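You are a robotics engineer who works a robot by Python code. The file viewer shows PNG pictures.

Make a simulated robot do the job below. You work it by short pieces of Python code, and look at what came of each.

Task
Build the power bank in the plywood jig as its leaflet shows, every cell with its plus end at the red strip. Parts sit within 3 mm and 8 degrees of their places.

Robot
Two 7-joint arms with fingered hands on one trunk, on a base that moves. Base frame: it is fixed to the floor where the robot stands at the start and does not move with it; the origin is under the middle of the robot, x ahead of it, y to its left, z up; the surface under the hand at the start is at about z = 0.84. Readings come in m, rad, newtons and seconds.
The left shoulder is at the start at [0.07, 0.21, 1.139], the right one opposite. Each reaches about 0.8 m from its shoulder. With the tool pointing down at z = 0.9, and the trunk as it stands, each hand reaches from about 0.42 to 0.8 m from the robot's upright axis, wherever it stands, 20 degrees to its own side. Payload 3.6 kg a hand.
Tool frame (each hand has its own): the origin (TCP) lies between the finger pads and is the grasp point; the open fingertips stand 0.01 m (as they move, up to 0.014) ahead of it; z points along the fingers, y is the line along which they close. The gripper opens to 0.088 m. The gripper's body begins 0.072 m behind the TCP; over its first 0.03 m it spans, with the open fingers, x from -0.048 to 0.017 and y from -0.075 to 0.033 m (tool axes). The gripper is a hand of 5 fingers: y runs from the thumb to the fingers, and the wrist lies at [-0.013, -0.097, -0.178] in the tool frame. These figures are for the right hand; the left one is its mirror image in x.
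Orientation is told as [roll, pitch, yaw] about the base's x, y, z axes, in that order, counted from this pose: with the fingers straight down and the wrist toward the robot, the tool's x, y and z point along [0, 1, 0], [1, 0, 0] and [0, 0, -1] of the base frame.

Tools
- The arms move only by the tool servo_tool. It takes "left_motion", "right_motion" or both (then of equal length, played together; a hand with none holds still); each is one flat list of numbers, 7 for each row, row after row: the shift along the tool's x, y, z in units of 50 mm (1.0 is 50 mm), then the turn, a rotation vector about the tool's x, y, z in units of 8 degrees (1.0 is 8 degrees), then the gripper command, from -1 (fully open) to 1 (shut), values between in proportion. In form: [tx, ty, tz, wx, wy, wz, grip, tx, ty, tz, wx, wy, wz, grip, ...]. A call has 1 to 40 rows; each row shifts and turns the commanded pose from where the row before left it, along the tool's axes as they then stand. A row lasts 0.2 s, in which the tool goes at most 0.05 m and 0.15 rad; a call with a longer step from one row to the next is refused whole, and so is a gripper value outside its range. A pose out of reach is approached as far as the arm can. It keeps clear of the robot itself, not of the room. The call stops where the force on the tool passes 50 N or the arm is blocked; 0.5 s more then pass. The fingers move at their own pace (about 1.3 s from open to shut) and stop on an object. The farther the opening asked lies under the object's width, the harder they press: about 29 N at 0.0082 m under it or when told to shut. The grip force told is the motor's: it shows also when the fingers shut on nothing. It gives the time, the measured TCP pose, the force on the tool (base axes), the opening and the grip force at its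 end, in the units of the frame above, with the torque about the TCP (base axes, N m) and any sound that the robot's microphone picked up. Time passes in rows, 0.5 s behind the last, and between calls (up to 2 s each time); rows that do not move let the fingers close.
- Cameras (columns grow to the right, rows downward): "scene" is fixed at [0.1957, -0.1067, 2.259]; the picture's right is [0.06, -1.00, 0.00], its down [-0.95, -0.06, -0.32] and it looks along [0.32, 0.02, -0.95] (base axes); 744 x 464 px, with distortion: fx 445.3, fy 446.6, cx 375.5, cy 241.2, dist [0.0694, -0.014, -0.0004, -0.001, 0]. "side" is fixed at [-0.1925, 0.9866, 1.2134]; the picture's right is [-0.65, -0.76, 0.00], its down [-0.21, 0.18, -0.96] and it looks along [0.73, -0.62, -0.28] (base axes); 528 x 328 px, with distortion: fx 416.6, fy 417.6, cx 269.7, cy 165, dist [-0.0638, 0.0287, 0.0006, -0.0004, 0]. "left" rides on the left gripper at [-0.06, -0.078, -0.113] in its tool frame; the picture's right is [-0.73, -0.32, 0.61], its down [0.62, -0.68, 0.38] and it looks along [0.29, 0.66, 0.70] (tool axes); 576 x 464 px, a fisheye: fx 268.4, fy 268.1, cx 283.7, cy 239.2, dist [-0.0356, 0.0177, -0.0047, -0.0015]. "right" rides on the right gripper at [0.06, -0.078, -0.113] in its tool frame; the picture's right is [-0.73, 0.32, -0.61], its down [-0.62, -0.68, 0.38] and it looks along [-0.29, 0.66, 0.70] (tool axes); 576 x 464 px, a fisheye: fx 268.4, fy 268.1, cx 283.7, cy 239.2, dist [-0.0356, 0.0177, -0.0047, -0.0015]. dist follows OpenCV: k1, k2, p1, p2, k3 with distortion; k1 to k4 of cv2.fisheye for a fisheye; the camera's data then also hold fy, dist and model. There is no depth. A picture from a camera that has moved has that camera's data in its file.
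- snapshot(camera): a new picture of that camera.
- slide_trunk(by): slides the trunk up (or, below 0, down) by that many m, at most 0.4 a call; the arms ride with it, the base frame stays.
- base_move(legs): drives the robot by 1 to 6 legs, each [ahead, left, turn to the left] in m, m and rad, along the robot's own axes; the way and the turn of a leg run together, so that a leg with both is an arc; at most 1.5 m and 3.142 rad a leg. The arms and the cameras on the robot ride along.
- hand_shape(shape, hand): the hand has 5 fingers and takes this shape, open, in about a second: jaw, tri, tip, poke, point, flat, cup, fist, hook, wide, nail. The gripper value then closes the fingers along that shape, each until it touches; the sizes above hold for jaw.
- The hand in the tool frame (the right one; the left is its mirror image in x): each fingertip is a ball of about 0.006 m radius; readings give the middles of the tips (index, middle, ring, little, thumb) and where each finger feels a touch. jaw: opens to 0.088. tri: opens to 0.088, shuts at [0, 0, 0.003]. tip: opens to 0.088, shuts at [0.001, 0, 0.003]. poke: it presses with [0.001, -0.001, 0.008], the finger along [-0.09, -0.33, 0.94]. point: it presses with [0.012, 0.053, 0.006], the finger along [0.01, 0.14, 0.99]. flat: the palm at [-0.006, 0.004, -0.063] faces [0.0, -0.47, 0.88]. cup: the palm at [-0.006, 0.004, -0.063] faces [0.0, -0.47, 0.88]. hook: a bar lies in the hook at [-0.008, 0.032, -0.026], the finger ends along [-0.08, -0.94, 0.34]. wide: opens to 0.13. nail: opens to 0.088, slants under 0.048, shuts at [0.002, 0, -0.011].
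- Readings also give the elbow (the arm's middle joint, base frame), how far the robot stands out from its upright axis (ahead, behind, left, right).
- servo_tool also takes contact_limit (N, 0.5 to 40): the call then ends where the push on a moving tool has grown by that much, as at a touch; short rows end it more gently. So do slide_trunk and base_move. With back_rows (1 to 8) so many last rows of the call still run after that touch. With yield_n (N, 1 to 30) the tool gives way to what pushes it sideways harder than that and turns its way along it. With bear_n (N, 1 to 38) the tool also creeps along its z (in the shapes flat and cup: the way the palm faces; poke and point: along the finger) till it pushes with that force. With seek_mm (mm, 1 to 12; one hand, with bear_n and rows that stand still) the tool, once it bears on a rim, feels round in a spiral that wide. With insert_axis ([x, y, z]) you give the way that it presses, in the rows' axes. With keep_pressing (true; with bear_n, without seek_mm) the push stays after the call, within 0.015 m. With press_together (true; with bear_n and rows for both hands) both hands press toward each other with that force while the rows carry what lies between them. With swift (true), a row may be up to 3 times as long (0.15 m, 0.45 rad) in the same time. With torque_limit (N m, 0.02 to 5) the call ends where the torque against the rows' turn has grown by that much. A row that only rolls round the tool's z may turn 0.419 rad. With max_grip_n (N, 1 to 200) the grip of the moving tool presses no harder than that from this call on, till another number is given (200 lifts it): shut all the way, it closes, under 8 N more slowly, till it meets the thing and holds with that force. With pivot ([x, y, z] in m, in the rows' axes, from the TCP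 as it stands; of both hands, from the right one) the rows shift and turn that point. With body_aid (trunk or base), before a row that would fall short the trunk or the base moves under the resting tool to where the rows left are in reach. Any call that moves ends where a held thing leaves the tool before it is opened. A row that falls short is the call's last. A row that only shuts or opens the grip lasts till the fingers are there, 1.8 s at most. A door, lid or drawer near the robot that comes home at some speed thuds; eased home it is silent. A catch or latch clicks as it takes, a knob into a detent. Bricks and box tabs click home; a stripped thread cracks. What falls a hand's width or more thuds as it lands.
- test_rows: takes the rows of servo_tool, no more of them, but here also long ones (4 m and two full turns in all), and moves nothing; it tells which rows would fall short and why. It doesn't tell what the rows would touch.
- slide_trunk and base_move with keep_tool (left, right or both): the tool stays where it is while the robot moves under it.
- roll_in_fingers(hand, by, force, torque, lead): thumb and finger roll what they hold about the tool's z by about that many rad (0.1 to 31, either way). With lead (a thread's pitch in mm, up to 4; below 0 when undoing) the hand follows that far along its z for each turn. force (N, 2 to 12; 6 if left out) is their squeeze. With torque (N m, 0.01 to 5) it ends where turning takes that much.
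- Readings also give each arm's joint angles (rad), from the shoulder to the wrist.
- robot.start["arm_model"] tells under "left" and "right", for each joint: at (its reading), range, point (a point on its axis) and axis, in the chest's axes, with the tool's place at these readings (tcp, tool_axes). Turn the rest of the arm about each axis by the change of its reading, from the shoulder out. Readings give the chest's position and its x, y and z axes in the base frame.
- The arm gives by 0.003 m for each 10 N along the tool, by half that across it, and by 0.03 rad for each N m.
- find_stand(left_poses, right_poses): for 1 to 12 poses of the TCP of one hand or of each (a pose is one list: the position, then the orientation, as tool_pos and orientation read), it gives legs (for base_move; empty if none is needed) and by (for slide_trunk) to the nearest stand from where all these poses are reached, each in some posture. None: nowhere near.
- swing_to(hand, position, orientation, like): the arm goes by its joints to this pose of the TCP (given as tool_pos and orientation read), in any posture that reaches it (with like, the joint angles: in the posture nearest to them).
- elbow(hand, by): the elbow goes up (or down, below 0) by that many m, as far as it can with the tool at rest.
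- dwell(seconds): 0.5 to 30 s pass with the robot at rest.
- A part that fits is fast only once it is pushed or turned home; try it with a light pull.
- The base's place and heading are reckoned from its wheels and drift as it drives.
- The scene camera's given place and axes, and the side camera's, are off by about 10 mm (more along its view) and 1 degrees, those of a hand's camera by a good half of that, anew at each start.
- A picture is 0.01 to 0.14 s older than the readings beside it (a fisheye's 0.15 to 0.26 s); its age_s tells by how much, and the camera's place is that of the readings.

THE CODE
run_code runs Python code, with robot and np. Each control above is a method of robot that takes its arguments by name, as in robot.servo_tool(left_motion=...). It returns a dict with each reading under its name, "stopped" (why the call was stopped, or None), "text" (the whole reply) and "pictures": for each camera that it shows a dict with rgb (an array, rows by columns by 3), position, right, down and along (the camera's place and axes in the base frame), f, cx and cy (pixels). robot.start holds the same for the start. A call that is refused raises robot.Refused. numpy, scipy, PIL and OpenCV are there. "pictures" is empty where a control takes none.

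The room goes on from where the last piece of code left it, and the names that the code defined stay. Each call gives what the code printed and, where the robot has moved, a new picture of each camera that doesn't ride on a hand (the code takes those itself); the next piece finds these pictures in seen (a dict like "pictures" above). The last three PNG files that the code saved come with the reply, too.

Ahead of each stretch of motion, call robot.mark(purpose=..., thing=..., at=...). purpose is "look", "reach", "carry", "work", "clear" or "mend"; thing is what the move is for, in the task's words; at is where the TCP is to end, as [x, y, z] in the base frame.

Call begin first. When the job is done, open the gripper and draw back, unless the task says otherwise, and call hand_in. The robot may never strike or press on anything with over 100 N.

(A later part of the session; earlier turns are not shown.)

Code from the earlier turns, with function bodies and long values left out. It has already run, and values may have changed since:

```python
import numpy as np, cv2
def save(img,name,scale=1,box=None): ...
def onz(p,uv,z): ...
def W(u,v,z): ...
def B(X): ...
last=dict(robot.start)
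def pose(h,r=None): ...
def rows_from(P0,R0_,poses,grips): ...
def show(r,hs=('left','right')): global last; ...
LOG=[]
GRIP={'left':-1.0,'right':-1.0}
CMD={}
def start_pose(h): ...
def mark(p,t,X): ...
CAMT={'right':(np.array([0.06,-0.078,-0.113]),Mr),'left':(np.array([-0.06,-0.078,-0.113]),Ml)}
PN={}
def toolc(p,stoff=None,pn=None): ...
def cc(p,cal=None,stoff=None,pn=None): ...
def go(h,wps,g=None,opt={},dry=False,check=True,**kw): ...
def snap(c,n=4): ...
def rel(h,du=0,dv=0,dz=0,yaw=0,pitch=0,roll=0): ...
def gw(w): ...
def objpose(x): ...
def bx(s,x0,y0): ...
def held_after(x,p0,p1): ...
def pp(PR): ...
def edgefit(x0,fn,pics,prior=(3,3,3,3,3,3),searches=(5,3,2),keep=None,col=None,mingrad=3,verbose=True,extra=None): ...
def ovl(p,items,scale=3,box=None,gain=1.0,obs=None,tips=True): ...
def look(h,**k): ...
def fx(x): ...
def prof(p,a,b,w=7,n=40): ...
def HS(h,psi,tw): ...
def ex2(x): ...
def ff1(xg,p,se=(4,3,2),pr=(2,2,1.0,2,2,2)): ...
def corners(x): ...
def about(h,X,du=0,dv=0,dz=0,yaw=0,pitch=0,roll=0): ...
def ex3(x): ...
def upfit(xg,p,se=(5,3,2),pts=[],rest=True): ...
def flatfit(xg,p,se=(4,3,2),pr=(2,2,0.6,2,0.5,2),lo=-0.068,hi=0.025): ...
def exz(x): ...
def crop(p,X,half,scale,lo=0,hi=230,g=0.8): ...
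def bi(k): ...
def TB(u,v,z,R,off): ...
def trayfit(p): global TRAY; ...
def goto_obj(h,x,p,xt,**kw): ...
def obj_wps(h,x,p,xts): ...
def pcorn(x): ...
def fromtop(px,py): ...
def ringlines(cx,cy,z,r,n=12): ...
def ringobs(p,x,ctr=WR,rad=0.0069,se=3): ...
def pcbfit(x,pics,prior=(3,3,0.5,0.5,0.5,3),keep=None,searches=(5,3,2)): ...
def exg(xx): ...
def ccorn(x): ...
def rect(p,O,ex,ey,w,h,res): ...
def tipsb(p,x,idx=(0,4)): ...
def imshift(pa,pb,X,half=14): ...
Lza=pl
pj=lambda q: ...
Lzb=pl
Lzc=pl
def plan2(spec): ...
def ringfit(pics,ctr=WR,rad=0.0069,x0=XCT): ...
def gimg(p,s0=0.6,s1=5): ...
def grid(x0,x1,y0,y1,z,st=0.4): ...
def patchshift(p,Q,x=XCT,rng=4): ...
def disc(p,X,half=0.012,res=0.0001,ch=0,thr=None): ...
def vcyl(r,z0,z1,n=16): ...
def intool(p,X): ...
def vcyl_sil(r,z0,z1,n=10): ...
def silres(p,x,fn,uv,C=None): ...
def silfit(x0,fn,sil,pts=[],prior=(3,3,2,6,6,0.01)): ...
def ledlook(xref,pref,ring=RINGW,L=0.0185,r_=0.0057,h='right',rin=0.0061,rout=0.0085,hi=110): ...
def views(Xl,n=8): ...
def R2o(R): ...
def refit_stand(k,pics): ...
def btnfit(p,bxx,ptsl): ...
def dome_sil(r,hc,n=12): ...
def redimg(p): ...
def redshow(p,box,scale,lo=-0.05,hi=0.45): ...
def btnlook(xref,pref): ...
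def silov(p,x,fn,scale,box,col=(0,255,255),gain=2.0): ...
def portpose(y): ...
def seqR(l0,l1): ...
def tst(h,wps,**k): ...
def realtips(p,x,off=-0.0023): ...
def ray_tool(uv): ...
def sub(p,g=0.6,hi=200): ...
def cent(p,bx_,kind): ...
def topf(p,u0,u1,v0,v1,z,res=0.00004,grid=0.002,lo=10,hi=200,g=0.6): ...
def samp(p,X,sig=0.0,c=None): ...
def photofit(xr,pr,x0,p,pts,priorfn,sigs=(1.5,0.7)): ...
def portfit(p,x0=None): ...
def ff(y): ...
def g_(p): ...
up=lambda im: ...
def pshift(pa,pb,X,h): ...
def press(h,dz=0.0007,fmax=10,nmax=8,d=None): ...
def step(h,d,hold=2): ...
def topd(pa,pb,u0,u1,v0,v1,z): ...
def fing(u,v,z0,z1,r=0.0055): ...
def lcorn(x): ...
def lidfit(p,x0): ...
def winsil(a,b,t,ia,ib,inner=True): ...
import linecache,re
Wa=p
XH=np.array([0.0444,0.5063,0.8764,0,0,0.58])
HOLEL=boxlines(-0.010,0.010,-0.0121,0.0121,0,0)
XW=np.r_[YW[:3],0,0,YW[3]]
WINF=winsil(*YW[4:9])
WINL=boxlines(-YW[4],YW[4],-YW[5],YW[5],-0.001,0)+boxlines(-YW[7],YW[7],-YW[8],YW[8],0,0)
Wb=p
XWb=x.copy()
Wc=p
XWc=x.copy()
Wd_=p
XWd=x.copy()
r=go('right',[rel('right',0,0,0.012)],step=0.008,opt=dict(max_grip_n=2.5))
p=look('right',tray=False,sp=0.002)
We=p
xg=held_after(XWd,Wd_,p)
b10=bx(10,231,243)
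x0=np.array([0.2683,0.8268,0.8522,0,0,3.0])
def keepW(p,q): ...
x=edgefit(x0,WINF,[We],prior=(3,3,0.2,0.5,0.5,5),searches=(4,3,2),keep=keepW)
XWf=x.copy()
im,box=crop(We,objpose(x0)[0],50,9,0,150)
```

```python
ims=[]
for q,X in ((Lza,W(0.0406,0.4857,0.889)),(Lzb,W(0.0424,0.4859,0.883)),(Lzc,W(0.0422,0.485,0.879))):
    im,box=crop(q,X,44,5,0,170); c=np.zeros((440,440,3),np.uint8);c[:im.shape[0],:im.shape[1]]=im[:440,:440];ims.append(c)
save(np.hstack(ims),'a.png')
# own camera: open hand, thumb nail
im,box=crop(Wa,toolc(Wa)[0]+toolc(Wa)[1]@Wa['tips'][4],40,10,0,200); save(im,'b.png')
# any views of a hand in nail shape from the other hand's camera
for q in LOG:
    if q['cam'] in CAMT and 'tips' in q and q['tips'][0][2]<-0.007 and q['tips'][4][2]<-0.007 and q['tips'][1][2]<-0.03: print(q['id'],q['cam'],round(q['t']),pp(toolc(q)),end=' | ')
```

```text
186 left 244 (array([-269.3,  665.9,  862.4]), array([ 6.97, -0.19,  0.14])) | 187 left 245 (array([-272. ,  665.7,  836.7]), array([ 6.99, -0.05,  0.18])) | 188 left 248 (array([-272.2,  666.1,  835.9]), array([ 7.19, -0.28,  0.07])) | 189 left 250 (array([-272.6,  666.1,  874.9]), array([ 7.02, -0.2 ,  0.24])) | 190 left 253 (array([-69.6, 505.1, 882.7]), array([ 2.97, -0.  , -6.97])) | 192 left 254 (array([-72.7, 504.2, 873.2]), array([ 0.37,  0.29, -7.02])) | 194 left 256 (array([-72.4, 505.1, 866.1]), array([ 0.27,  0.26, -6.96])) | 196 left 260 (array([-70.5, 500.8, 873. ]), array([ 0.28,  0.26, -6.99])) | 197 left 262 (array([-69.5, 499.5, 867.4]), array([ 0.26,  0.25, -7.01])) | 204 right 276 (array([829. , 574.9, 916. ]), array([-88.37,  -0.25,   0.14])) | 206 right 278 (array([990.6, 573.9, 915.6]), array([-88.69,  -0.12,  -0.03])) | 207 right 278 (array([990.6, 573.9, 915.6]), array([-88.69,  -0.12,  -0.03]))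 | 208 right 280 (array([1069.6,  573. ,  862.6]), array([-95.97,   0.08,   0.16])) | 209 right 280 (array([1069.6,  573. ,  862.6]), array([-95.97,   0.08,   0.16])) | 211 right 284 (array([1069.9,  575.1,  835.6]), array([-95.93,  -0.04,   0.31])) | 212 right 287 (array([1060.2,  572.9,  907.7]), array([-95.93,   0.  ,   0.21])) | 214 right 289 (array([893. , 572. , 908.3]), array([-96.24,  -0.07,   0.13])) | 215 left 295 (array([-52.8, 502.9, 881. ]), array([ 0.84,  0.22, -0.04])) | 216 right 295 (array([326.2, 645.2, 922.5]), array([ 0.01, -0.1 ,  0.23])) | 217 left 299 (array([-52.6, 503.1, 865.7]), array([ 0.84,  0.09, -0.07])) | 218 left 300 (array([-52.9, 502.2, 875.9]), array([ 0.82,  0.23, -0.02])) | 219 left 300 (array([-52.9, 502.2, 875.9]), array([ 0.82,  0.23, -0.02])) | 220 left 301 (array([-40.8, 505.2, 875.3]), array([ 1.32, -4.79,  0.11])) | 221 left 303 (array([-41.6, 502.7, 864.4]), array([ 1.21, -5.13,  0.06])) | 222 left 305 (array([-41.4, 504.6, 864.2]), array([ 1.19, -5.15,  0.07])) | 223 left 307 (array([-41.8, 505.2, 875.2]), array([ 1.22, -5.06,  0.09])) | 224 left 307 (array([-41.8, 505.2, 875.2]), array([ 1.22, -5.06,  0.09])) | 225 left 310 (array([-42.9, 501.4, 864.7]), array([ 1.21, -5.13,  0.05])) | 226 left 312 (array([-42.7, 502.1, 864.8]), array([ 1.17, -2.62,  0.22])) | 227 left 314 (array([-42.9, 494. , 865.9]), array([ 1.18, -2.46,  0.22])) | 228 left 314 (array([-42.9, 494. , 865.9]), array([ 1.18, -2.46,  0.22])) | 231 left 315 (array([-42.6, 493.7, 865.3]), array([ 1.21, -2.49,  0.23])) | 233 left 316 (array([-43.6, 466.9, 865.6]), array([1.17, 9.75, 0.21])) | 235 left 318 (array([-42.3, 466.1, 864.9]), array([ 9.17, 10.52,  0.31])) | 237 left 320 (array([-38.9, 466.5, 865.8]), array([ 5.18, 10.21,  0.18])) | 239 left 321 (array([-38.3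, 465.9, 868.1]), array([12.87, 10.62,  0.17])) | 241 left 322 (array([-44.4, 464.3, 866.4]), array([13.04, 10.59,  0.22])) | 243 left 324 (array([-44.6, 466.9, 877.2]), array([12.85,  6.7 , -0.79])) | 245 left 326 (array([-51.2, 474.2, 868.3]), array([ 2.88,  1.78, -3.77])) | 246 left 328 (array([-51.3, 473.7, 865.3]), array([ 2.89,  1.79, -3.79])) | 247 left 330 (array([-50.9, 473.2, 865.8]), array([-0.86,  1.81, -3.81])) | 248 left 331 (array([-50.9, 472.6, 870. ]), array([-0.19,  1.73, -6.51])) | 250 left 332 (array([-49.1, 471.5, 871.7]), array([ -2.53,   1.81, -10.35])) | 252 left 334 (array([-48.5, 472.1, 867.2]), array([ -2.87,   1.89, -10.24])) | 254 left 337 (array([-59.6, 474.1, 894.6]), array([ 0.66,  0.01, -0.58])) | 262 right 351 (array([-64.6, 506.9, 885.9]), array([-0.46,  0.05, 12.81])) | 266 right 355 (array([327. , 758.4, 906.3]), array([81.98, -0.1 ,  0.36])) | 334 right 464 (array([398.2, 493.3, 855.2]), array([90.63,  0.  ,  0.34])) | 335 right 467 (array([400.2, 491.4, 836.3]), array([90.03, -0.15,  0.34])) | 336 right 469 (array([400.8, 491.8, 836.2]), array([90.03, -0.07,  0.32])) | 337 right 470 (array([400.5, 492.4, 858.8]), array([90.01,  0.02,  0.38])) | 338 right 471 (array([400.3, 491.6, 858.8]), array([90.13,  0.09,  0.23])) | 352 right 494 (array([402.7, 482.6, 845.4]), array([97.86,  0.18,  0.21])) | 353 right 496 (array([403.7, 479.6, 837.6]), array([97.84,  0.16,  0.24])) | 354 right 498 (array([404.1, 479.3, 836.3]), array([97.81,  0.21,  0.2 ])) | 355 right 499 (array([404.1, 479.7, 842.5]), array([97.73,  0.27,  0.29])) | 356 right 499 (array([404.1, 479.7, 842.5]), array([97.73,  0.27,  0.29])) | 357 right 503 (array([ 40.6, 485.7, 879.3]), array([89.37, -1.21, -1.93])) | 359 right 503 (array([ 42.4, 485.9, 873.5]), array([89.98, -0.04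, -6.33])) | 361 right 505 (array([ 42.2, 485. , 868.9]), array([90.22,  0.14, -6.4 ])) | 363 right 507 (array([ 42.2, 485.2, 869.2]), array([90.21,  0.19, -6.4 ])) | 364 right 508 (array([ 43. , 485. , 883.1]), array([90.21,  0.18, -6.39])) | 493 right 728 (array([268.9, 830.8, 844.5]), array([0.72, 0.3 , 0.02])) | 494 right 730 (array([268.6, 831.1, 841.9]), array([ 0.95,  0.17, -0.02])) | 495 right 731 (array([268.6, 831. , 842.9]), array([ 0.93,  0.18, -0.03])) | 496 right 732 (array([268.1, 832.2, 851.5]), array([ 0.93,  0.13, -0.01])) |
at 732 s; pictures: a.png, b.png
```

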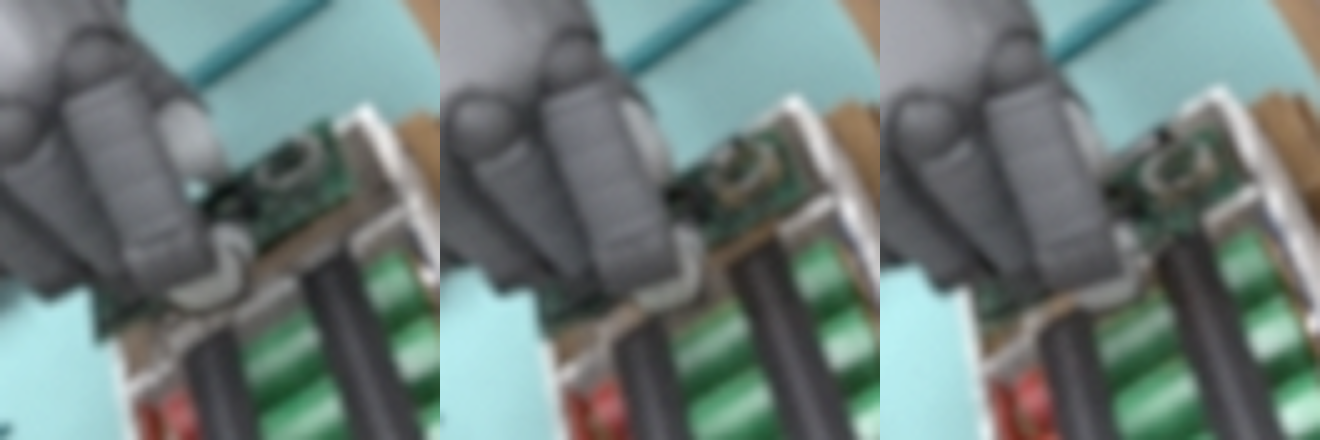

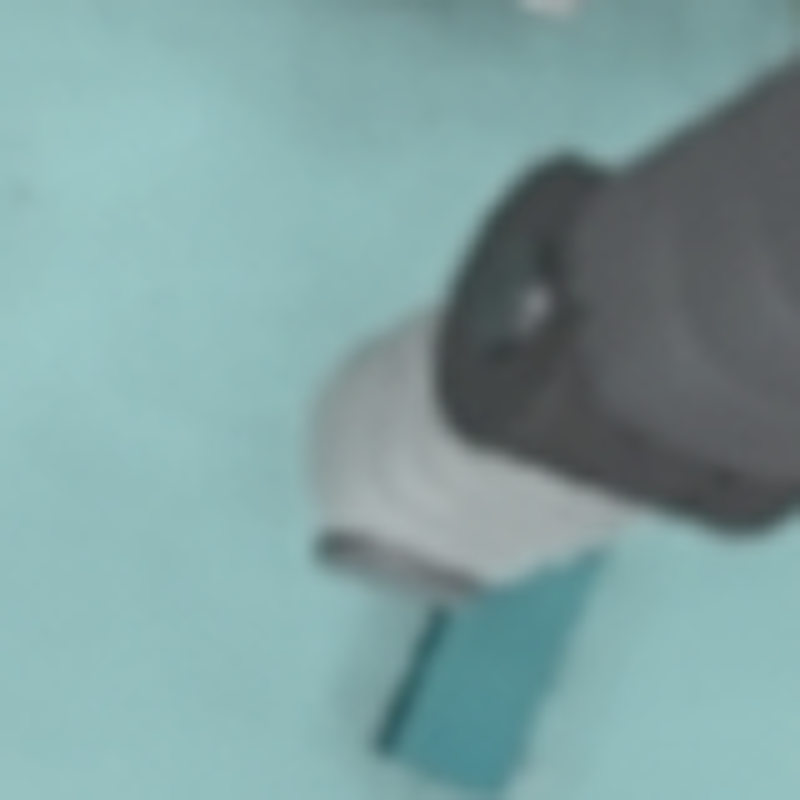

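```python
mark('mend','window',W(0.2715,0.8315,0.8443))
CMD['right']=pose('right')
Pc,Rc=toolc(We); Pm,Rm=pose('right')
d=W(0.2688,0.8330,0.8450)-Pc; print(B(d)*1000)
P1=Pm+W(0,0,0.0005)+np.array([d[0],d[1],0]); P2=Pm+d
P0,Rs=start_pose('right')
poses=[(Pm+(P1-Pm)*t,Rm) for t in (0.33,0.67,1)]+[(P1+(P2-P1)*t,Rm) for t in (0.25,0.65,1,1)]
rows=rows_from(P0,Rs,poses,[gw(0.045)]*len(poses))
r=robot.servo_tool(right_motion=rows);GRIP['right']=gw(0.045);show(r,('right',));CMD['right']=poses[-1]
print(r['right_fingertips'],r.get('right_touch'))
p=look('right',tray=False,sp=0.002); Wg=p
x=edgefit(XWf,WINF,[p],prior=(2,2,0.2,0.5,0.5,2),searches=(3,2)); XWg=x.copy()
print(tipsb(p,x),realtips(p,x))
im,box=crop(p,objpose(XW)[0],75,6,0,200); save(im,'a.png'); save(ovl(p,[(objpose(x),WINL,(0,255,0))],6,box,gain=1.3),'b.png')
```

```text
[ 0.6720075   0.8324328  -6.46615119]
right uvz [271.7 831.8 845.3] rpy [-0.2  0.1  0.7] F [ 0.6  0.3 -0.1] w 0.0434 gf 0.0 q [1.567, 0.262, -2.086, 0.822, 1.47, -0.665, 0.77]
{'time_s': 734.7, "right joints allow a turn about the tool's z of": [0.698, -0.524], 'stops so far': '1, the hardest at 60 N'} {}
[[-0.0009, 0.0286, -0.0113], [-0.0068, -0.0032, -0.0398], [-0.0211, -0.0055, -0.0474], [-0.0306, -0.0074, -0.0524], [0.0, -0.0282, -0.0102]] None
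right 497 pts 10 ridge 0 med None corr [ 1.4 -0.4  2.8] [ 0.11  0.15 -0.05] sd [0.3 0.3 0.4] tool [268.7 833.2 846.6] [0.81 0.32 0.05]
fit [268.23 826.58 852.2   -0.32  -0.17   4.67] sd [0.11 0.13 0.19 0.39 0.41 0.48] n [111] med 0.17
[array([ 3.8, 35. ,  5.7]), array([ -0.9, -21.6,   4.6])] [array([ 6.1, 34.9,  5.7]), array([  1.4, -21.7,   4.6])]
at 735 s; pictures: scene, side, a.png, b.png
```

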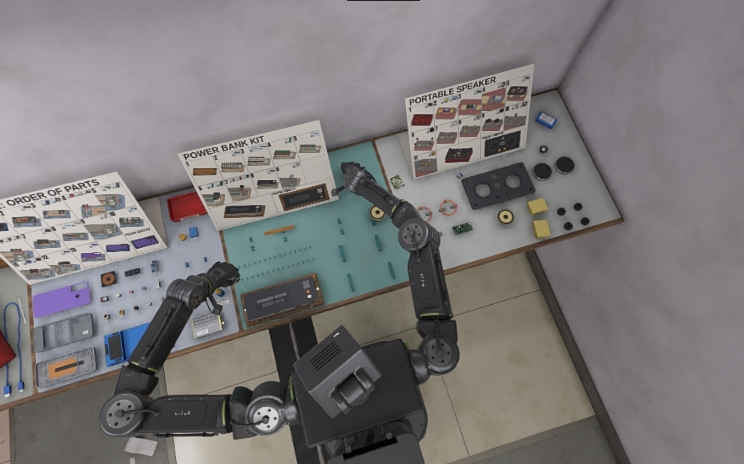

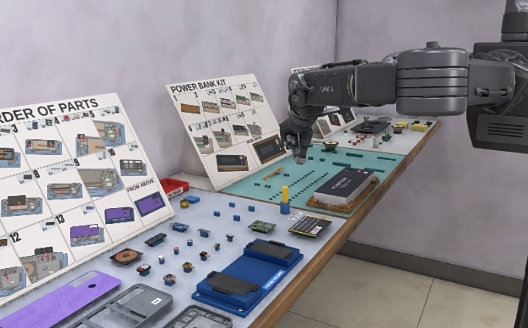

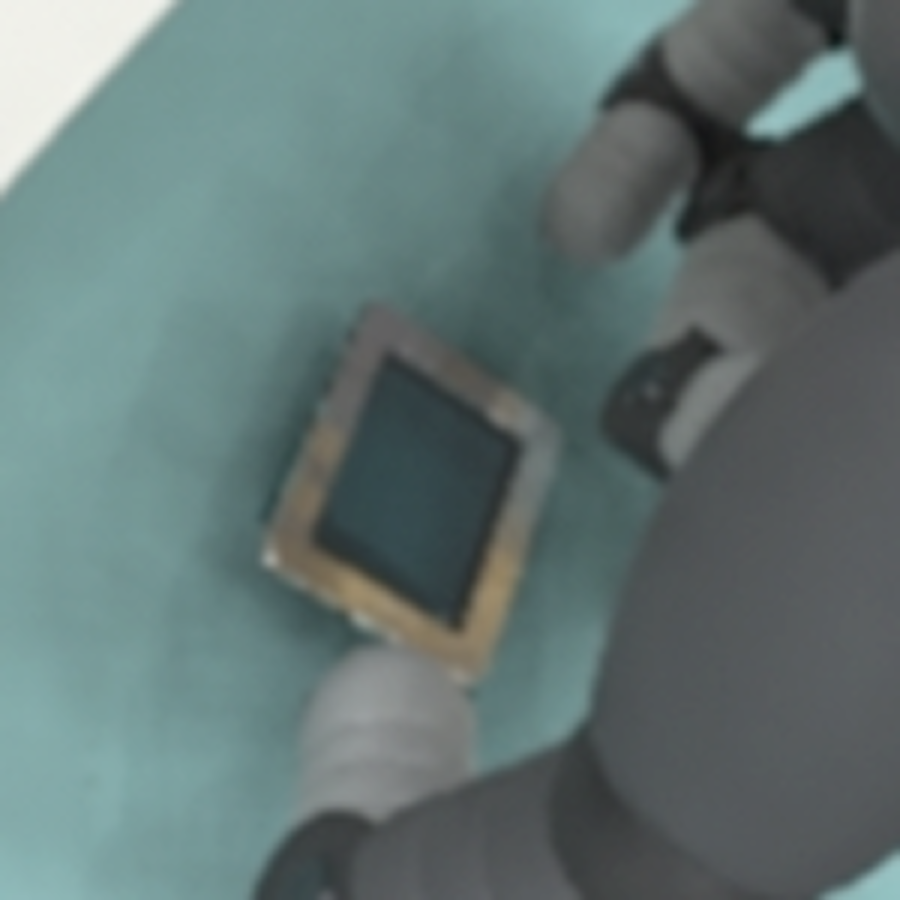

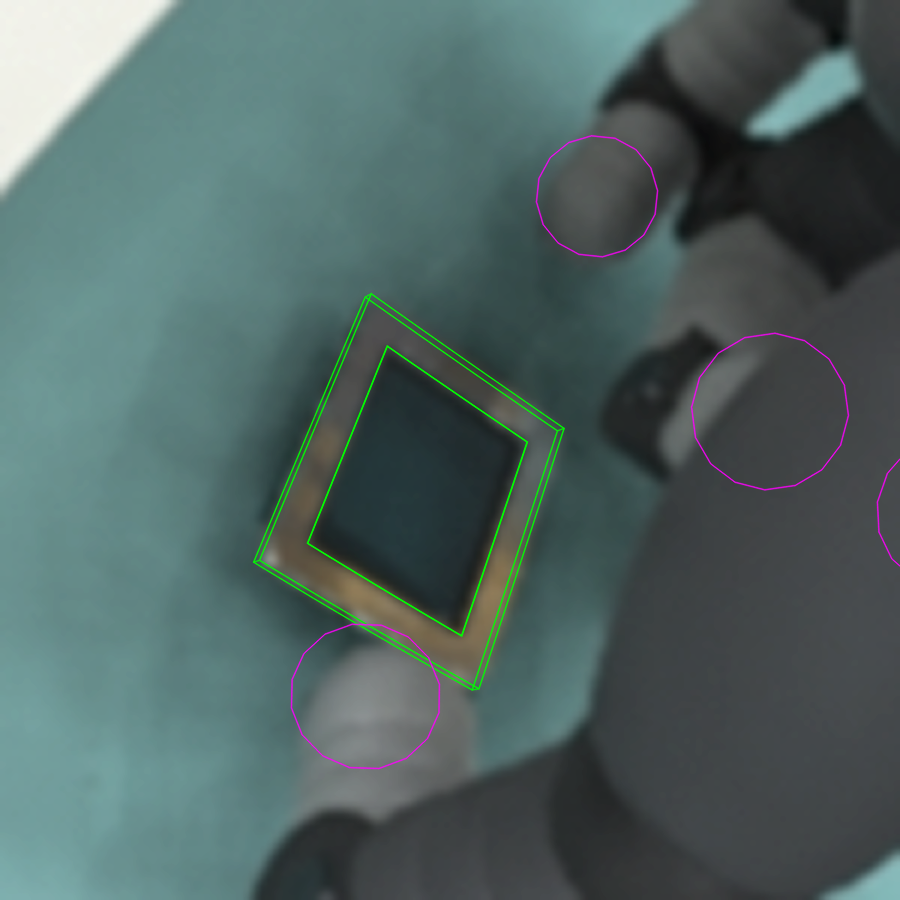

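```python
CMD['right']=pose('right')
r=go('right',[rel('right',0,-0.0003,-0.0016)],step=0.002,hold=1)
p=look('right',tray=False,sp=0.002); Wh=p
x=edgefit(XWg,WINF,[p],prior=(2,2,0.2,0.5,0.5,2),searches=(3,2)); XWh=x.copy()
print(tipsb(p,x),realtips(p,x),r.get('right_touch'))
for q,xx in ((Wb,XWb),(Wc,XWc),(Wg,XWg),(Wh,XWh)):
    O,Ro=objpose(xx);P,R=toolc(q);print(q['id'],np.round(R.T@(O-P)*1000,1))
```

```text
right uvz [271.8 831.6 843.1] rpy [-0.2  0.2  0.8] F [0.1 0.1 0.6] w 0.0434 gf 0.0 q [1.566, 0.265, -2.087, 0.827, 1.464, -0.66, 0.775]
{'time_s': 735.2, "right joints allow a turn about the tool's z of": [0.698, -0.524], 'stops so far': '1, the hardest at 60 N'} {}
  err mm [ 0.1  0.  -0.6] deg [-0.06 -0.    0.06]
right 498 pts 11 ridge 0 med None corr [ 2.8 -0.   0.3] [0.03 0.03 0.01] sd [0.2 0.2 0.3] tool [268.7 833.  844. ] [0.97 0.24 0.02]
fit [268.29 826.95 852.21  -0.36  -0.33   4.53] sd [0.11 0.13 0.19 0.39 0.41 0.47] n [112] med 0.16
[array([ 3.6, 34.5,  3.2]), array([ -0.8, -22.1,   2. ])] [array([ 5.9, 34.4,  3.2]), array([  1.5, -22.3,   2. ])] None
493 [-0.1  0.6 -7.6]
494 [ -0.4   0.4 -10.4]
497 [ 0.6 -6.6 -5.6]
498 [ 0.6 -6.1 -8.1]
at 735 s; pictures: scene, side
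```

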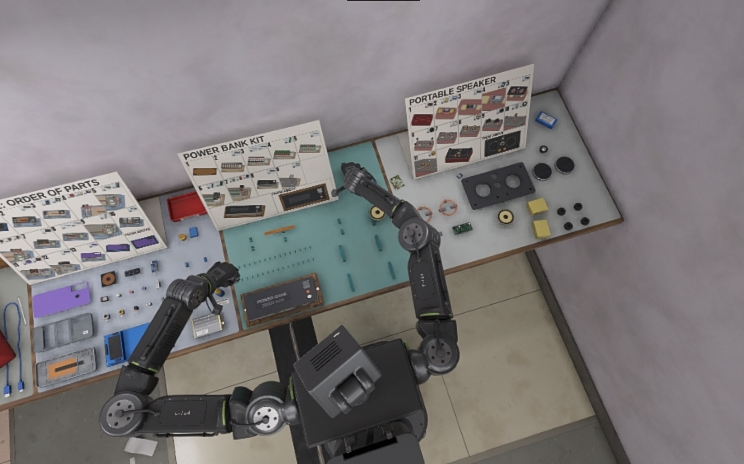

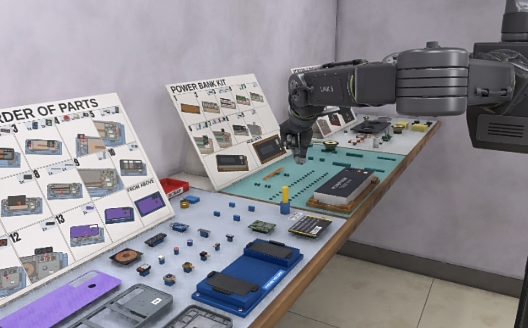

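```python
CMD['right']=pose('right')
P0,Rs=start_pose('right')
poses=[(P0+np.array([0,0,0.0006]),Rs)]*3
rows=rows_from(P0,Rs,poses,[1.0]*3)
r=robot.servo_tool(right_motion=rows,max_grip_n=3);GRIP['right']=1;show(r,('right',));CMD['right']=pose('right')
print(r['right_fingertips'],r.get('right_touch'))
p=look('right',tray=False,sp=0.002); Wi=p
x0=XWh.copy(); x0[1]=0.8312; x0[5]=2
def keepT(p,q): return not (q[1]<-0.009 and q[0]>-0.005)
x=edgefit(x0,WINF,[p],prior=(2,3,0.7,4,4,4),searches=(6,4,2),keep=keepT); XWi=x.copy()
print(tipsb(p,x),realtips(p,x))
O,Ro=objpose(x);P,R=toolc(p);print(np.round(R.T@(O-P)*1000,1))
im,box=crop(p,objpose(XW)[0],75,6,0,200); save(im,'a.png'); save(ovl(p,[(objpose(x),WINL,(0,255,0))],6,box,gain=1.3),'b.png')
```

```text
right uvz [273.2 831.4 845.6] rpy [-0.2  0.1  0.8] F [-0.6 -0.4  3.2] w 0.0209 gf 2.8 q [1.567, 0.264, -2.084, 0.824, 1.468, -0.663, 0.77]
{'time_s': 737.0, "right joints allow a turn about the tool's z of": [0.698, -0.524], 'stops so far': '1, the hardest at 60 N'} {'left_mean force': [-0.02, 0.15, -0.05], 'right_mean force': [-0.23, -0.53, 2.74], 'right_touch': [[0.0014, 0.013, -0.0073], None, None, None, [0.002, -0.0148, -0.007]]}
[[0.0023, 0.0152, -0.0096], [-0.0065, -0.003, -0.0435], [-0.0201, -0.0057, -0.0498], [-0.0294, -0.0067, -0.0549], [0.0009, -0.0192, -0.0105]] [[0.0014, 0.013, -0.0073], None, None, None, [0.002, -0.0148, -0.007]]
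right 499 pts 11 ridge 0 med None corr [ 1.2 -0.2 -0.3] [0.09 0.04 0.06] sd [0.2 0.2 0.3] tool [268.8 832.8 845.4] [ 0.96  0.19 -0.02]
fit [267.89 830.56 852.44  -0.94  -0.59   4.54] sd [0.29 0.43 0.62 0.9  0.92 0.6 ] n [83] med 0.2
[array([-0.2, 17.4,  2.8]), array([ -0.9, -17. ,   3.3])] [array([ 2.1, 17.3,  2.8]), array([  1.4, -17.1,   3.2])]
[ 1.  -2.2 -7. ]
at 737 s; pictures: scene, side, a.png, b.png
```

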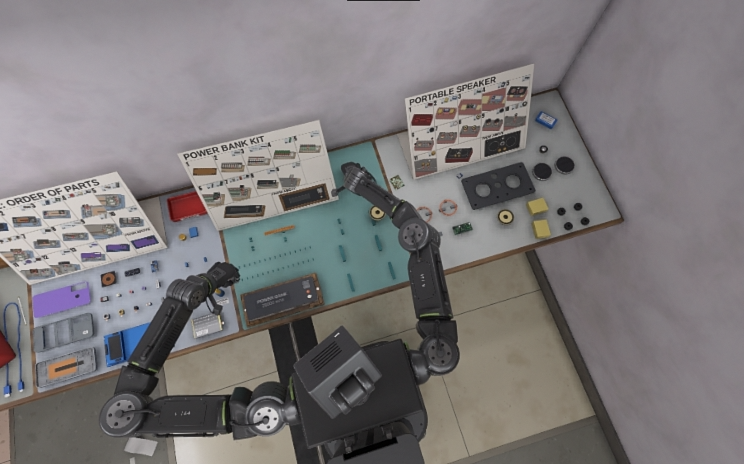

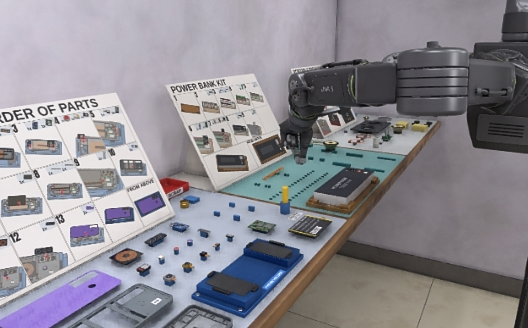

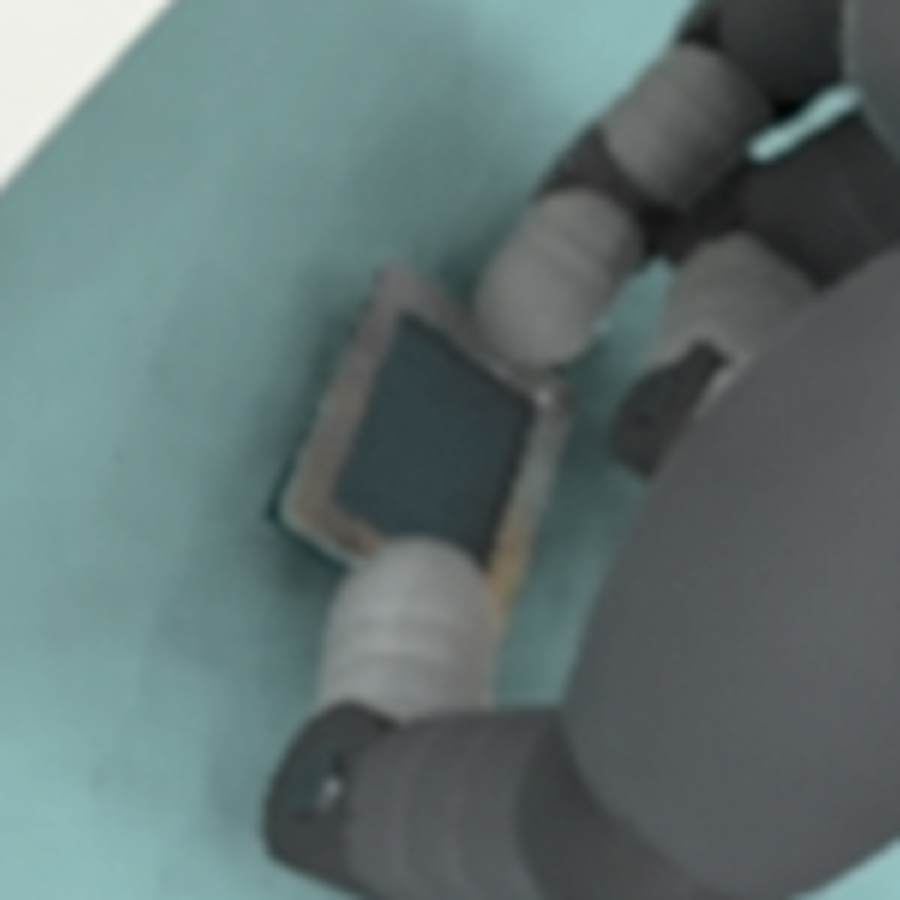

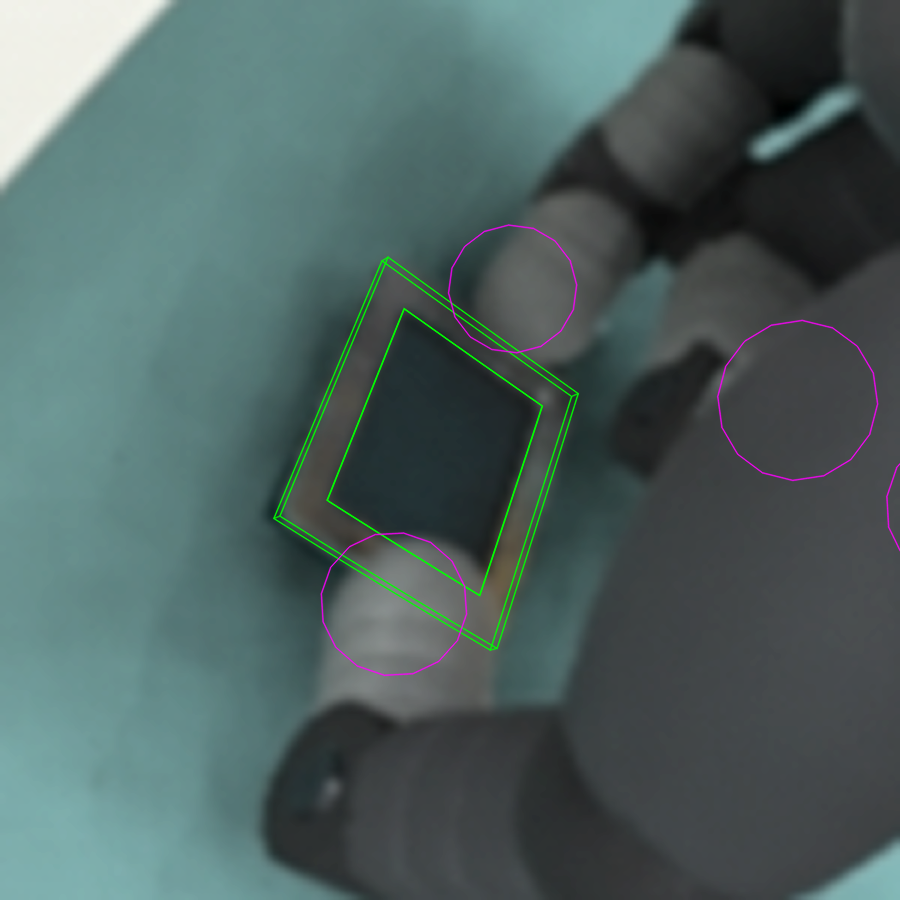

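```python
mark('carry','window',W(0.0455,0.509,0.870))
P0,Rs=start_pose('right')
poses=[(P0+np.array([0,0,z]),Rs) for z in (0.0006,0.0012,0.0018,0.0025,0.0035,0.005,0.007)]
rows=rows_from(P0,Rs,poses,[1.0]*len(poses))
r=robot.servo_tool(right_motion=rows);show(r,('right',));CMD['right']=pose('right')
print(r['right_fingertips'],r.get('right_touch'))
p=look('right',tray=False,sp=0.002); Wj=p
xg=held_after(XWi,Wi,p); print(fx(xg))
x=edgefit(xg,WINF,[p],prior=(2,2,2,6,8,4),searches=(6,4,2),keep=keepT); XWj=x.copy()
print(tipsb(p,x),realtips(p,x))
O,Ro=objpose(x);P,R=toolc(p);print(np.round(R.T@(O-P)*1000,1))
im,box=crop(p,objpose(x)[0],75,6,0,200); save(im,'a.png'); save(ovl(p,[(objpose(x),WINL,(0,255,0))],6,box,gain=1.3),'b.png')
```

```text
right uvz [271.7 831.5 849.8] rpy [-0.2  0.2  0.8] F [-0.2 -0.7  0.6] w 0.0202 gf 3.0 q [1.581, 0.274, -2.082, 0.845, 1.461, -0.674, 0.78]
{'time_s': 738.8, "right joints allow a turn about the tool's z of": [0.698, -0.524], 'stops so far': '1, the hardest at 60 N'} {'right_touch': [[0.0004, 0.0119, -0.0059], None, None, None, [0.0028, -0.0151, -0.0062]]}
[[0.0023, 0.0152, -0.0096], [-0.0065, -0.003, -0.0435], [-0.0208, -0.0042, -0.0507], [-0.029, -0.0058, -0.0549], [0.0009, -0.0192, -0.0105]] [[0.0004, 0.0119, -0.0059], None, None, None, [0.0028, -0.0151, -0.0062]]
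right 500 pts 11 ridge 0 med None corr [ 1.   1.6 -1.3] [0.13 0.04 0.  ] sd [0.2 0.2 0.3] tool [268.7 832.6 849.6] [ 0.96  0.14 -0.04]
[267.7 830.4 856.6  -0.9  -0.6   4.5]
fit [267.08 829.65 857.59  -1.37   0.17   4.07] sd [0.5  0.73 1.1  0.99 1.17 0.59] n [86] med 0.19
[array([ 0.3, 18.1,  2. ]), array([ -0.1, -16.3,   2.2])] [array([ 2.6, 18. ,  2. ]), array([  2.2, -16.4,   2.2])]
[ 1.6 -2.9 -8. ]
at 739 s; pictures: scene, side, a.png, b.png
```

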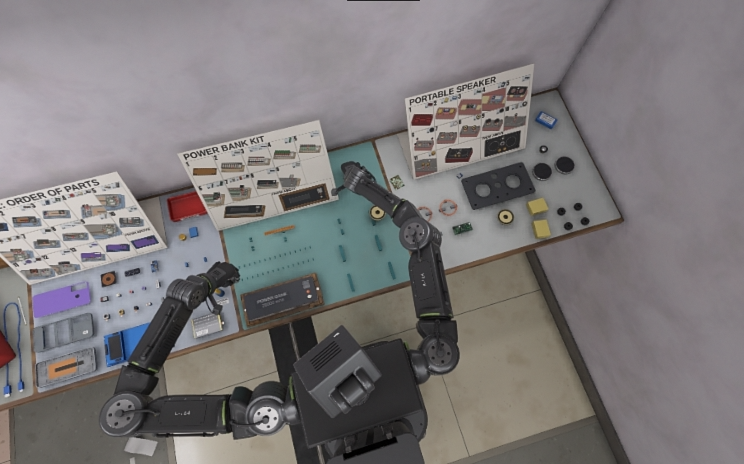

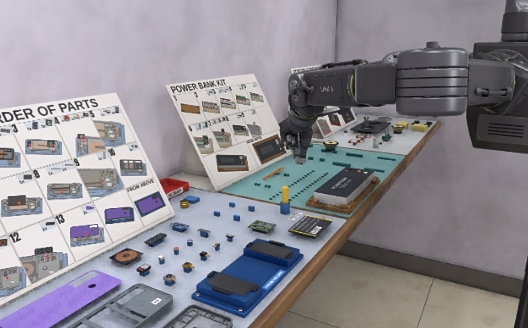

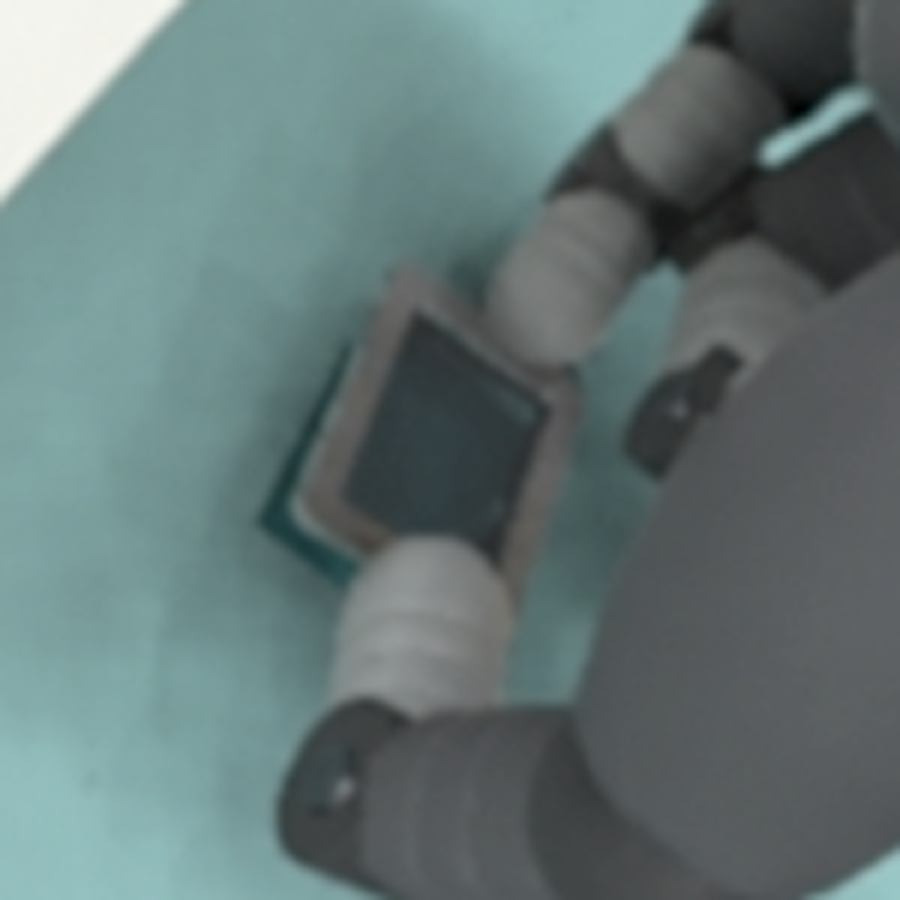

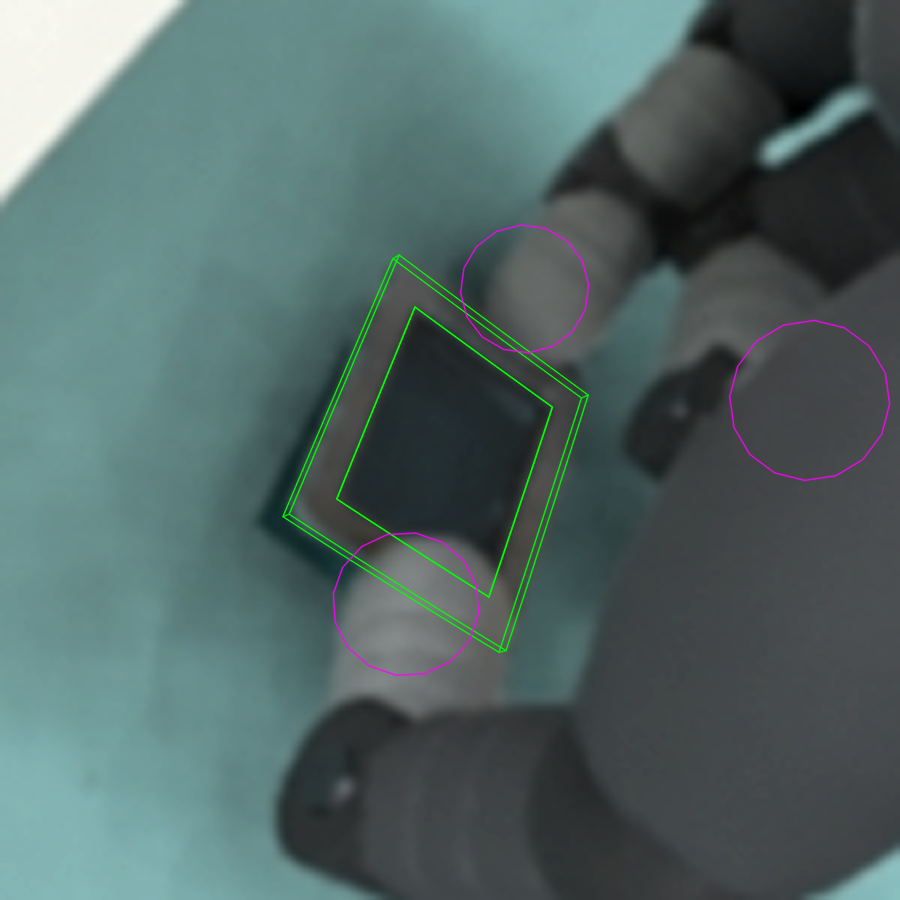

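```python
p=snap('right'); PN[p['id']]=PN[Wj['id']].copy(); Wk=p
Xq=objpose(XWj)[0]+objpose(XWj)[1]@np.array([-0.008,0.008,0])
s1=imshift(Wi,Wj,Xq,half=10); s2=imshift(Wj,Wk,Xq,half=10); print(s1,s2,Wj['t'],Wk['t'])
xg=held_after(XWi,Wi,Wk); xg[2]-=0.0002
x=edgefit(xg,WINF,[Wk],prior=(2,2,0.1,3,4,3),searches=(4,2),keep=keepT); XWk=x.copy()
O,Ro=objpose(x);P,R=toolc(Wk);print(np.round(R.T@(O-P)*1000,1))
xe=x.copy(); xe[3:5]*=0.5
wps=obj_wps('right',xe,Wk,[[0.268,0.826,0.876,0,0,4],[0.262,0.735,0.893,0,0,3],[0.075,0.535,0.897,0,0,0.6],[0.0444,0.5063,0.8865,0,0,0.58]])
if np.hypot(*s2[:2])<0.5:
    r=go('right',wps,step=0.03,blend=0.025,hold=1)
    print(r.get('right_touch'))
    p=look('right',tray=False,sp=0.002); Wl=p
    print(imshift(Wk,Wl,Xq,half=10))
    xg=held_after(XWk,Wk,p); print(fx(xg))
    im,box=crop(p,objpose(xg)[0],75,6,0,170); save(im,'a.png'); save(ovl(p,[(objpose(xg),WINL,(0,255,0)),(objpose(XH),HOLEL,(255,255,0))],6,box,gain=1.6,tips=False),'b.png')
    pl=look('left',tray=False,sp=0.002); Lb9=pl
    im,box=crop(pl,objpose(XH)[0],40,10,0,160); save(ovl(pl,[(objpose(xg),WINL,(0,255,0)),(objpose(XH),HOLEL,(255,255,0))],10,box,gain=1.5,tips=False),'c.png')
```

```text
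[-0.6   0.24  0.96] [ 0.03 -0.01  1.  ] 738.8 738.8
fit [267.59 830.39 856.43  -0.75  -0.64   4.21] sd [0.09 0.15 0.1  0.85 0.82 0.59] n [85] med 0.22
[ 1.1 -2.2 -6.8]
   (array([272.1, 827.2, 869.4]), array([ 0.59, -0.18,  0.17]))
   (array([266.1, 736.2, 886.4]), array([-0.41, -0.18,  0.17]))
   (array([ 79.2, 536.1, 890.4]), array([-2.81, -0.18,  0.17]))
   (array([ 48.6, 507.4, 879.9]), array([-2.83, -0.18,  0.17]))
right uvz [ 48.7 506.9 879.1] rpy [-0.  -0.2 -2.8] F [-0.3 -0.2 -0.7] w 0.0184 gf 3.2 q [1.862, -0.038, -2.053, 2.009, 1.051, -1.36, 2.238]
{'time_s': 742.6, "right joints allow a turn about the tool's z of": [0.873, -3.316], 'stops so far': '1, the hardest at 60 N'} {'right_touch': [[-0.0001, 0.0122, -0.0063], None, None, None, [0.0014, -0.015, -0.0053]]}
  err mm [ 0.1 -0.5 -0.8] deg [ 0.04 -0.17  0.08]
[[-0.0001, 0.0122, -0.0063], None, None, None, [0.0014, -0.015, -0.0053]]
right 502 pts 72 ridge 0 med None corr [ 3.  -2.2  0.4] [-0.17  0.16 -0.07] sd [0.5 0.7 0.7] tool [ 48.9 508.3 881.6] [-2.7  -0.17 -0.02]
[1.79 1.26 0.69]
[ 47.6 506.1 888.5  -0.4  -0.6   0.6]
left 503 pts 86 ridge 0 med None corr [ 0.2 -1.1  0.6] [ 0.11 -0.04  0.13] sd [0.2 0.2 0.6] tool [-155.7  561.   945.1] [-47.52   0.28   0.12]
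at 743 s; pictures: scene, side, a.png, b.png, c.png
```

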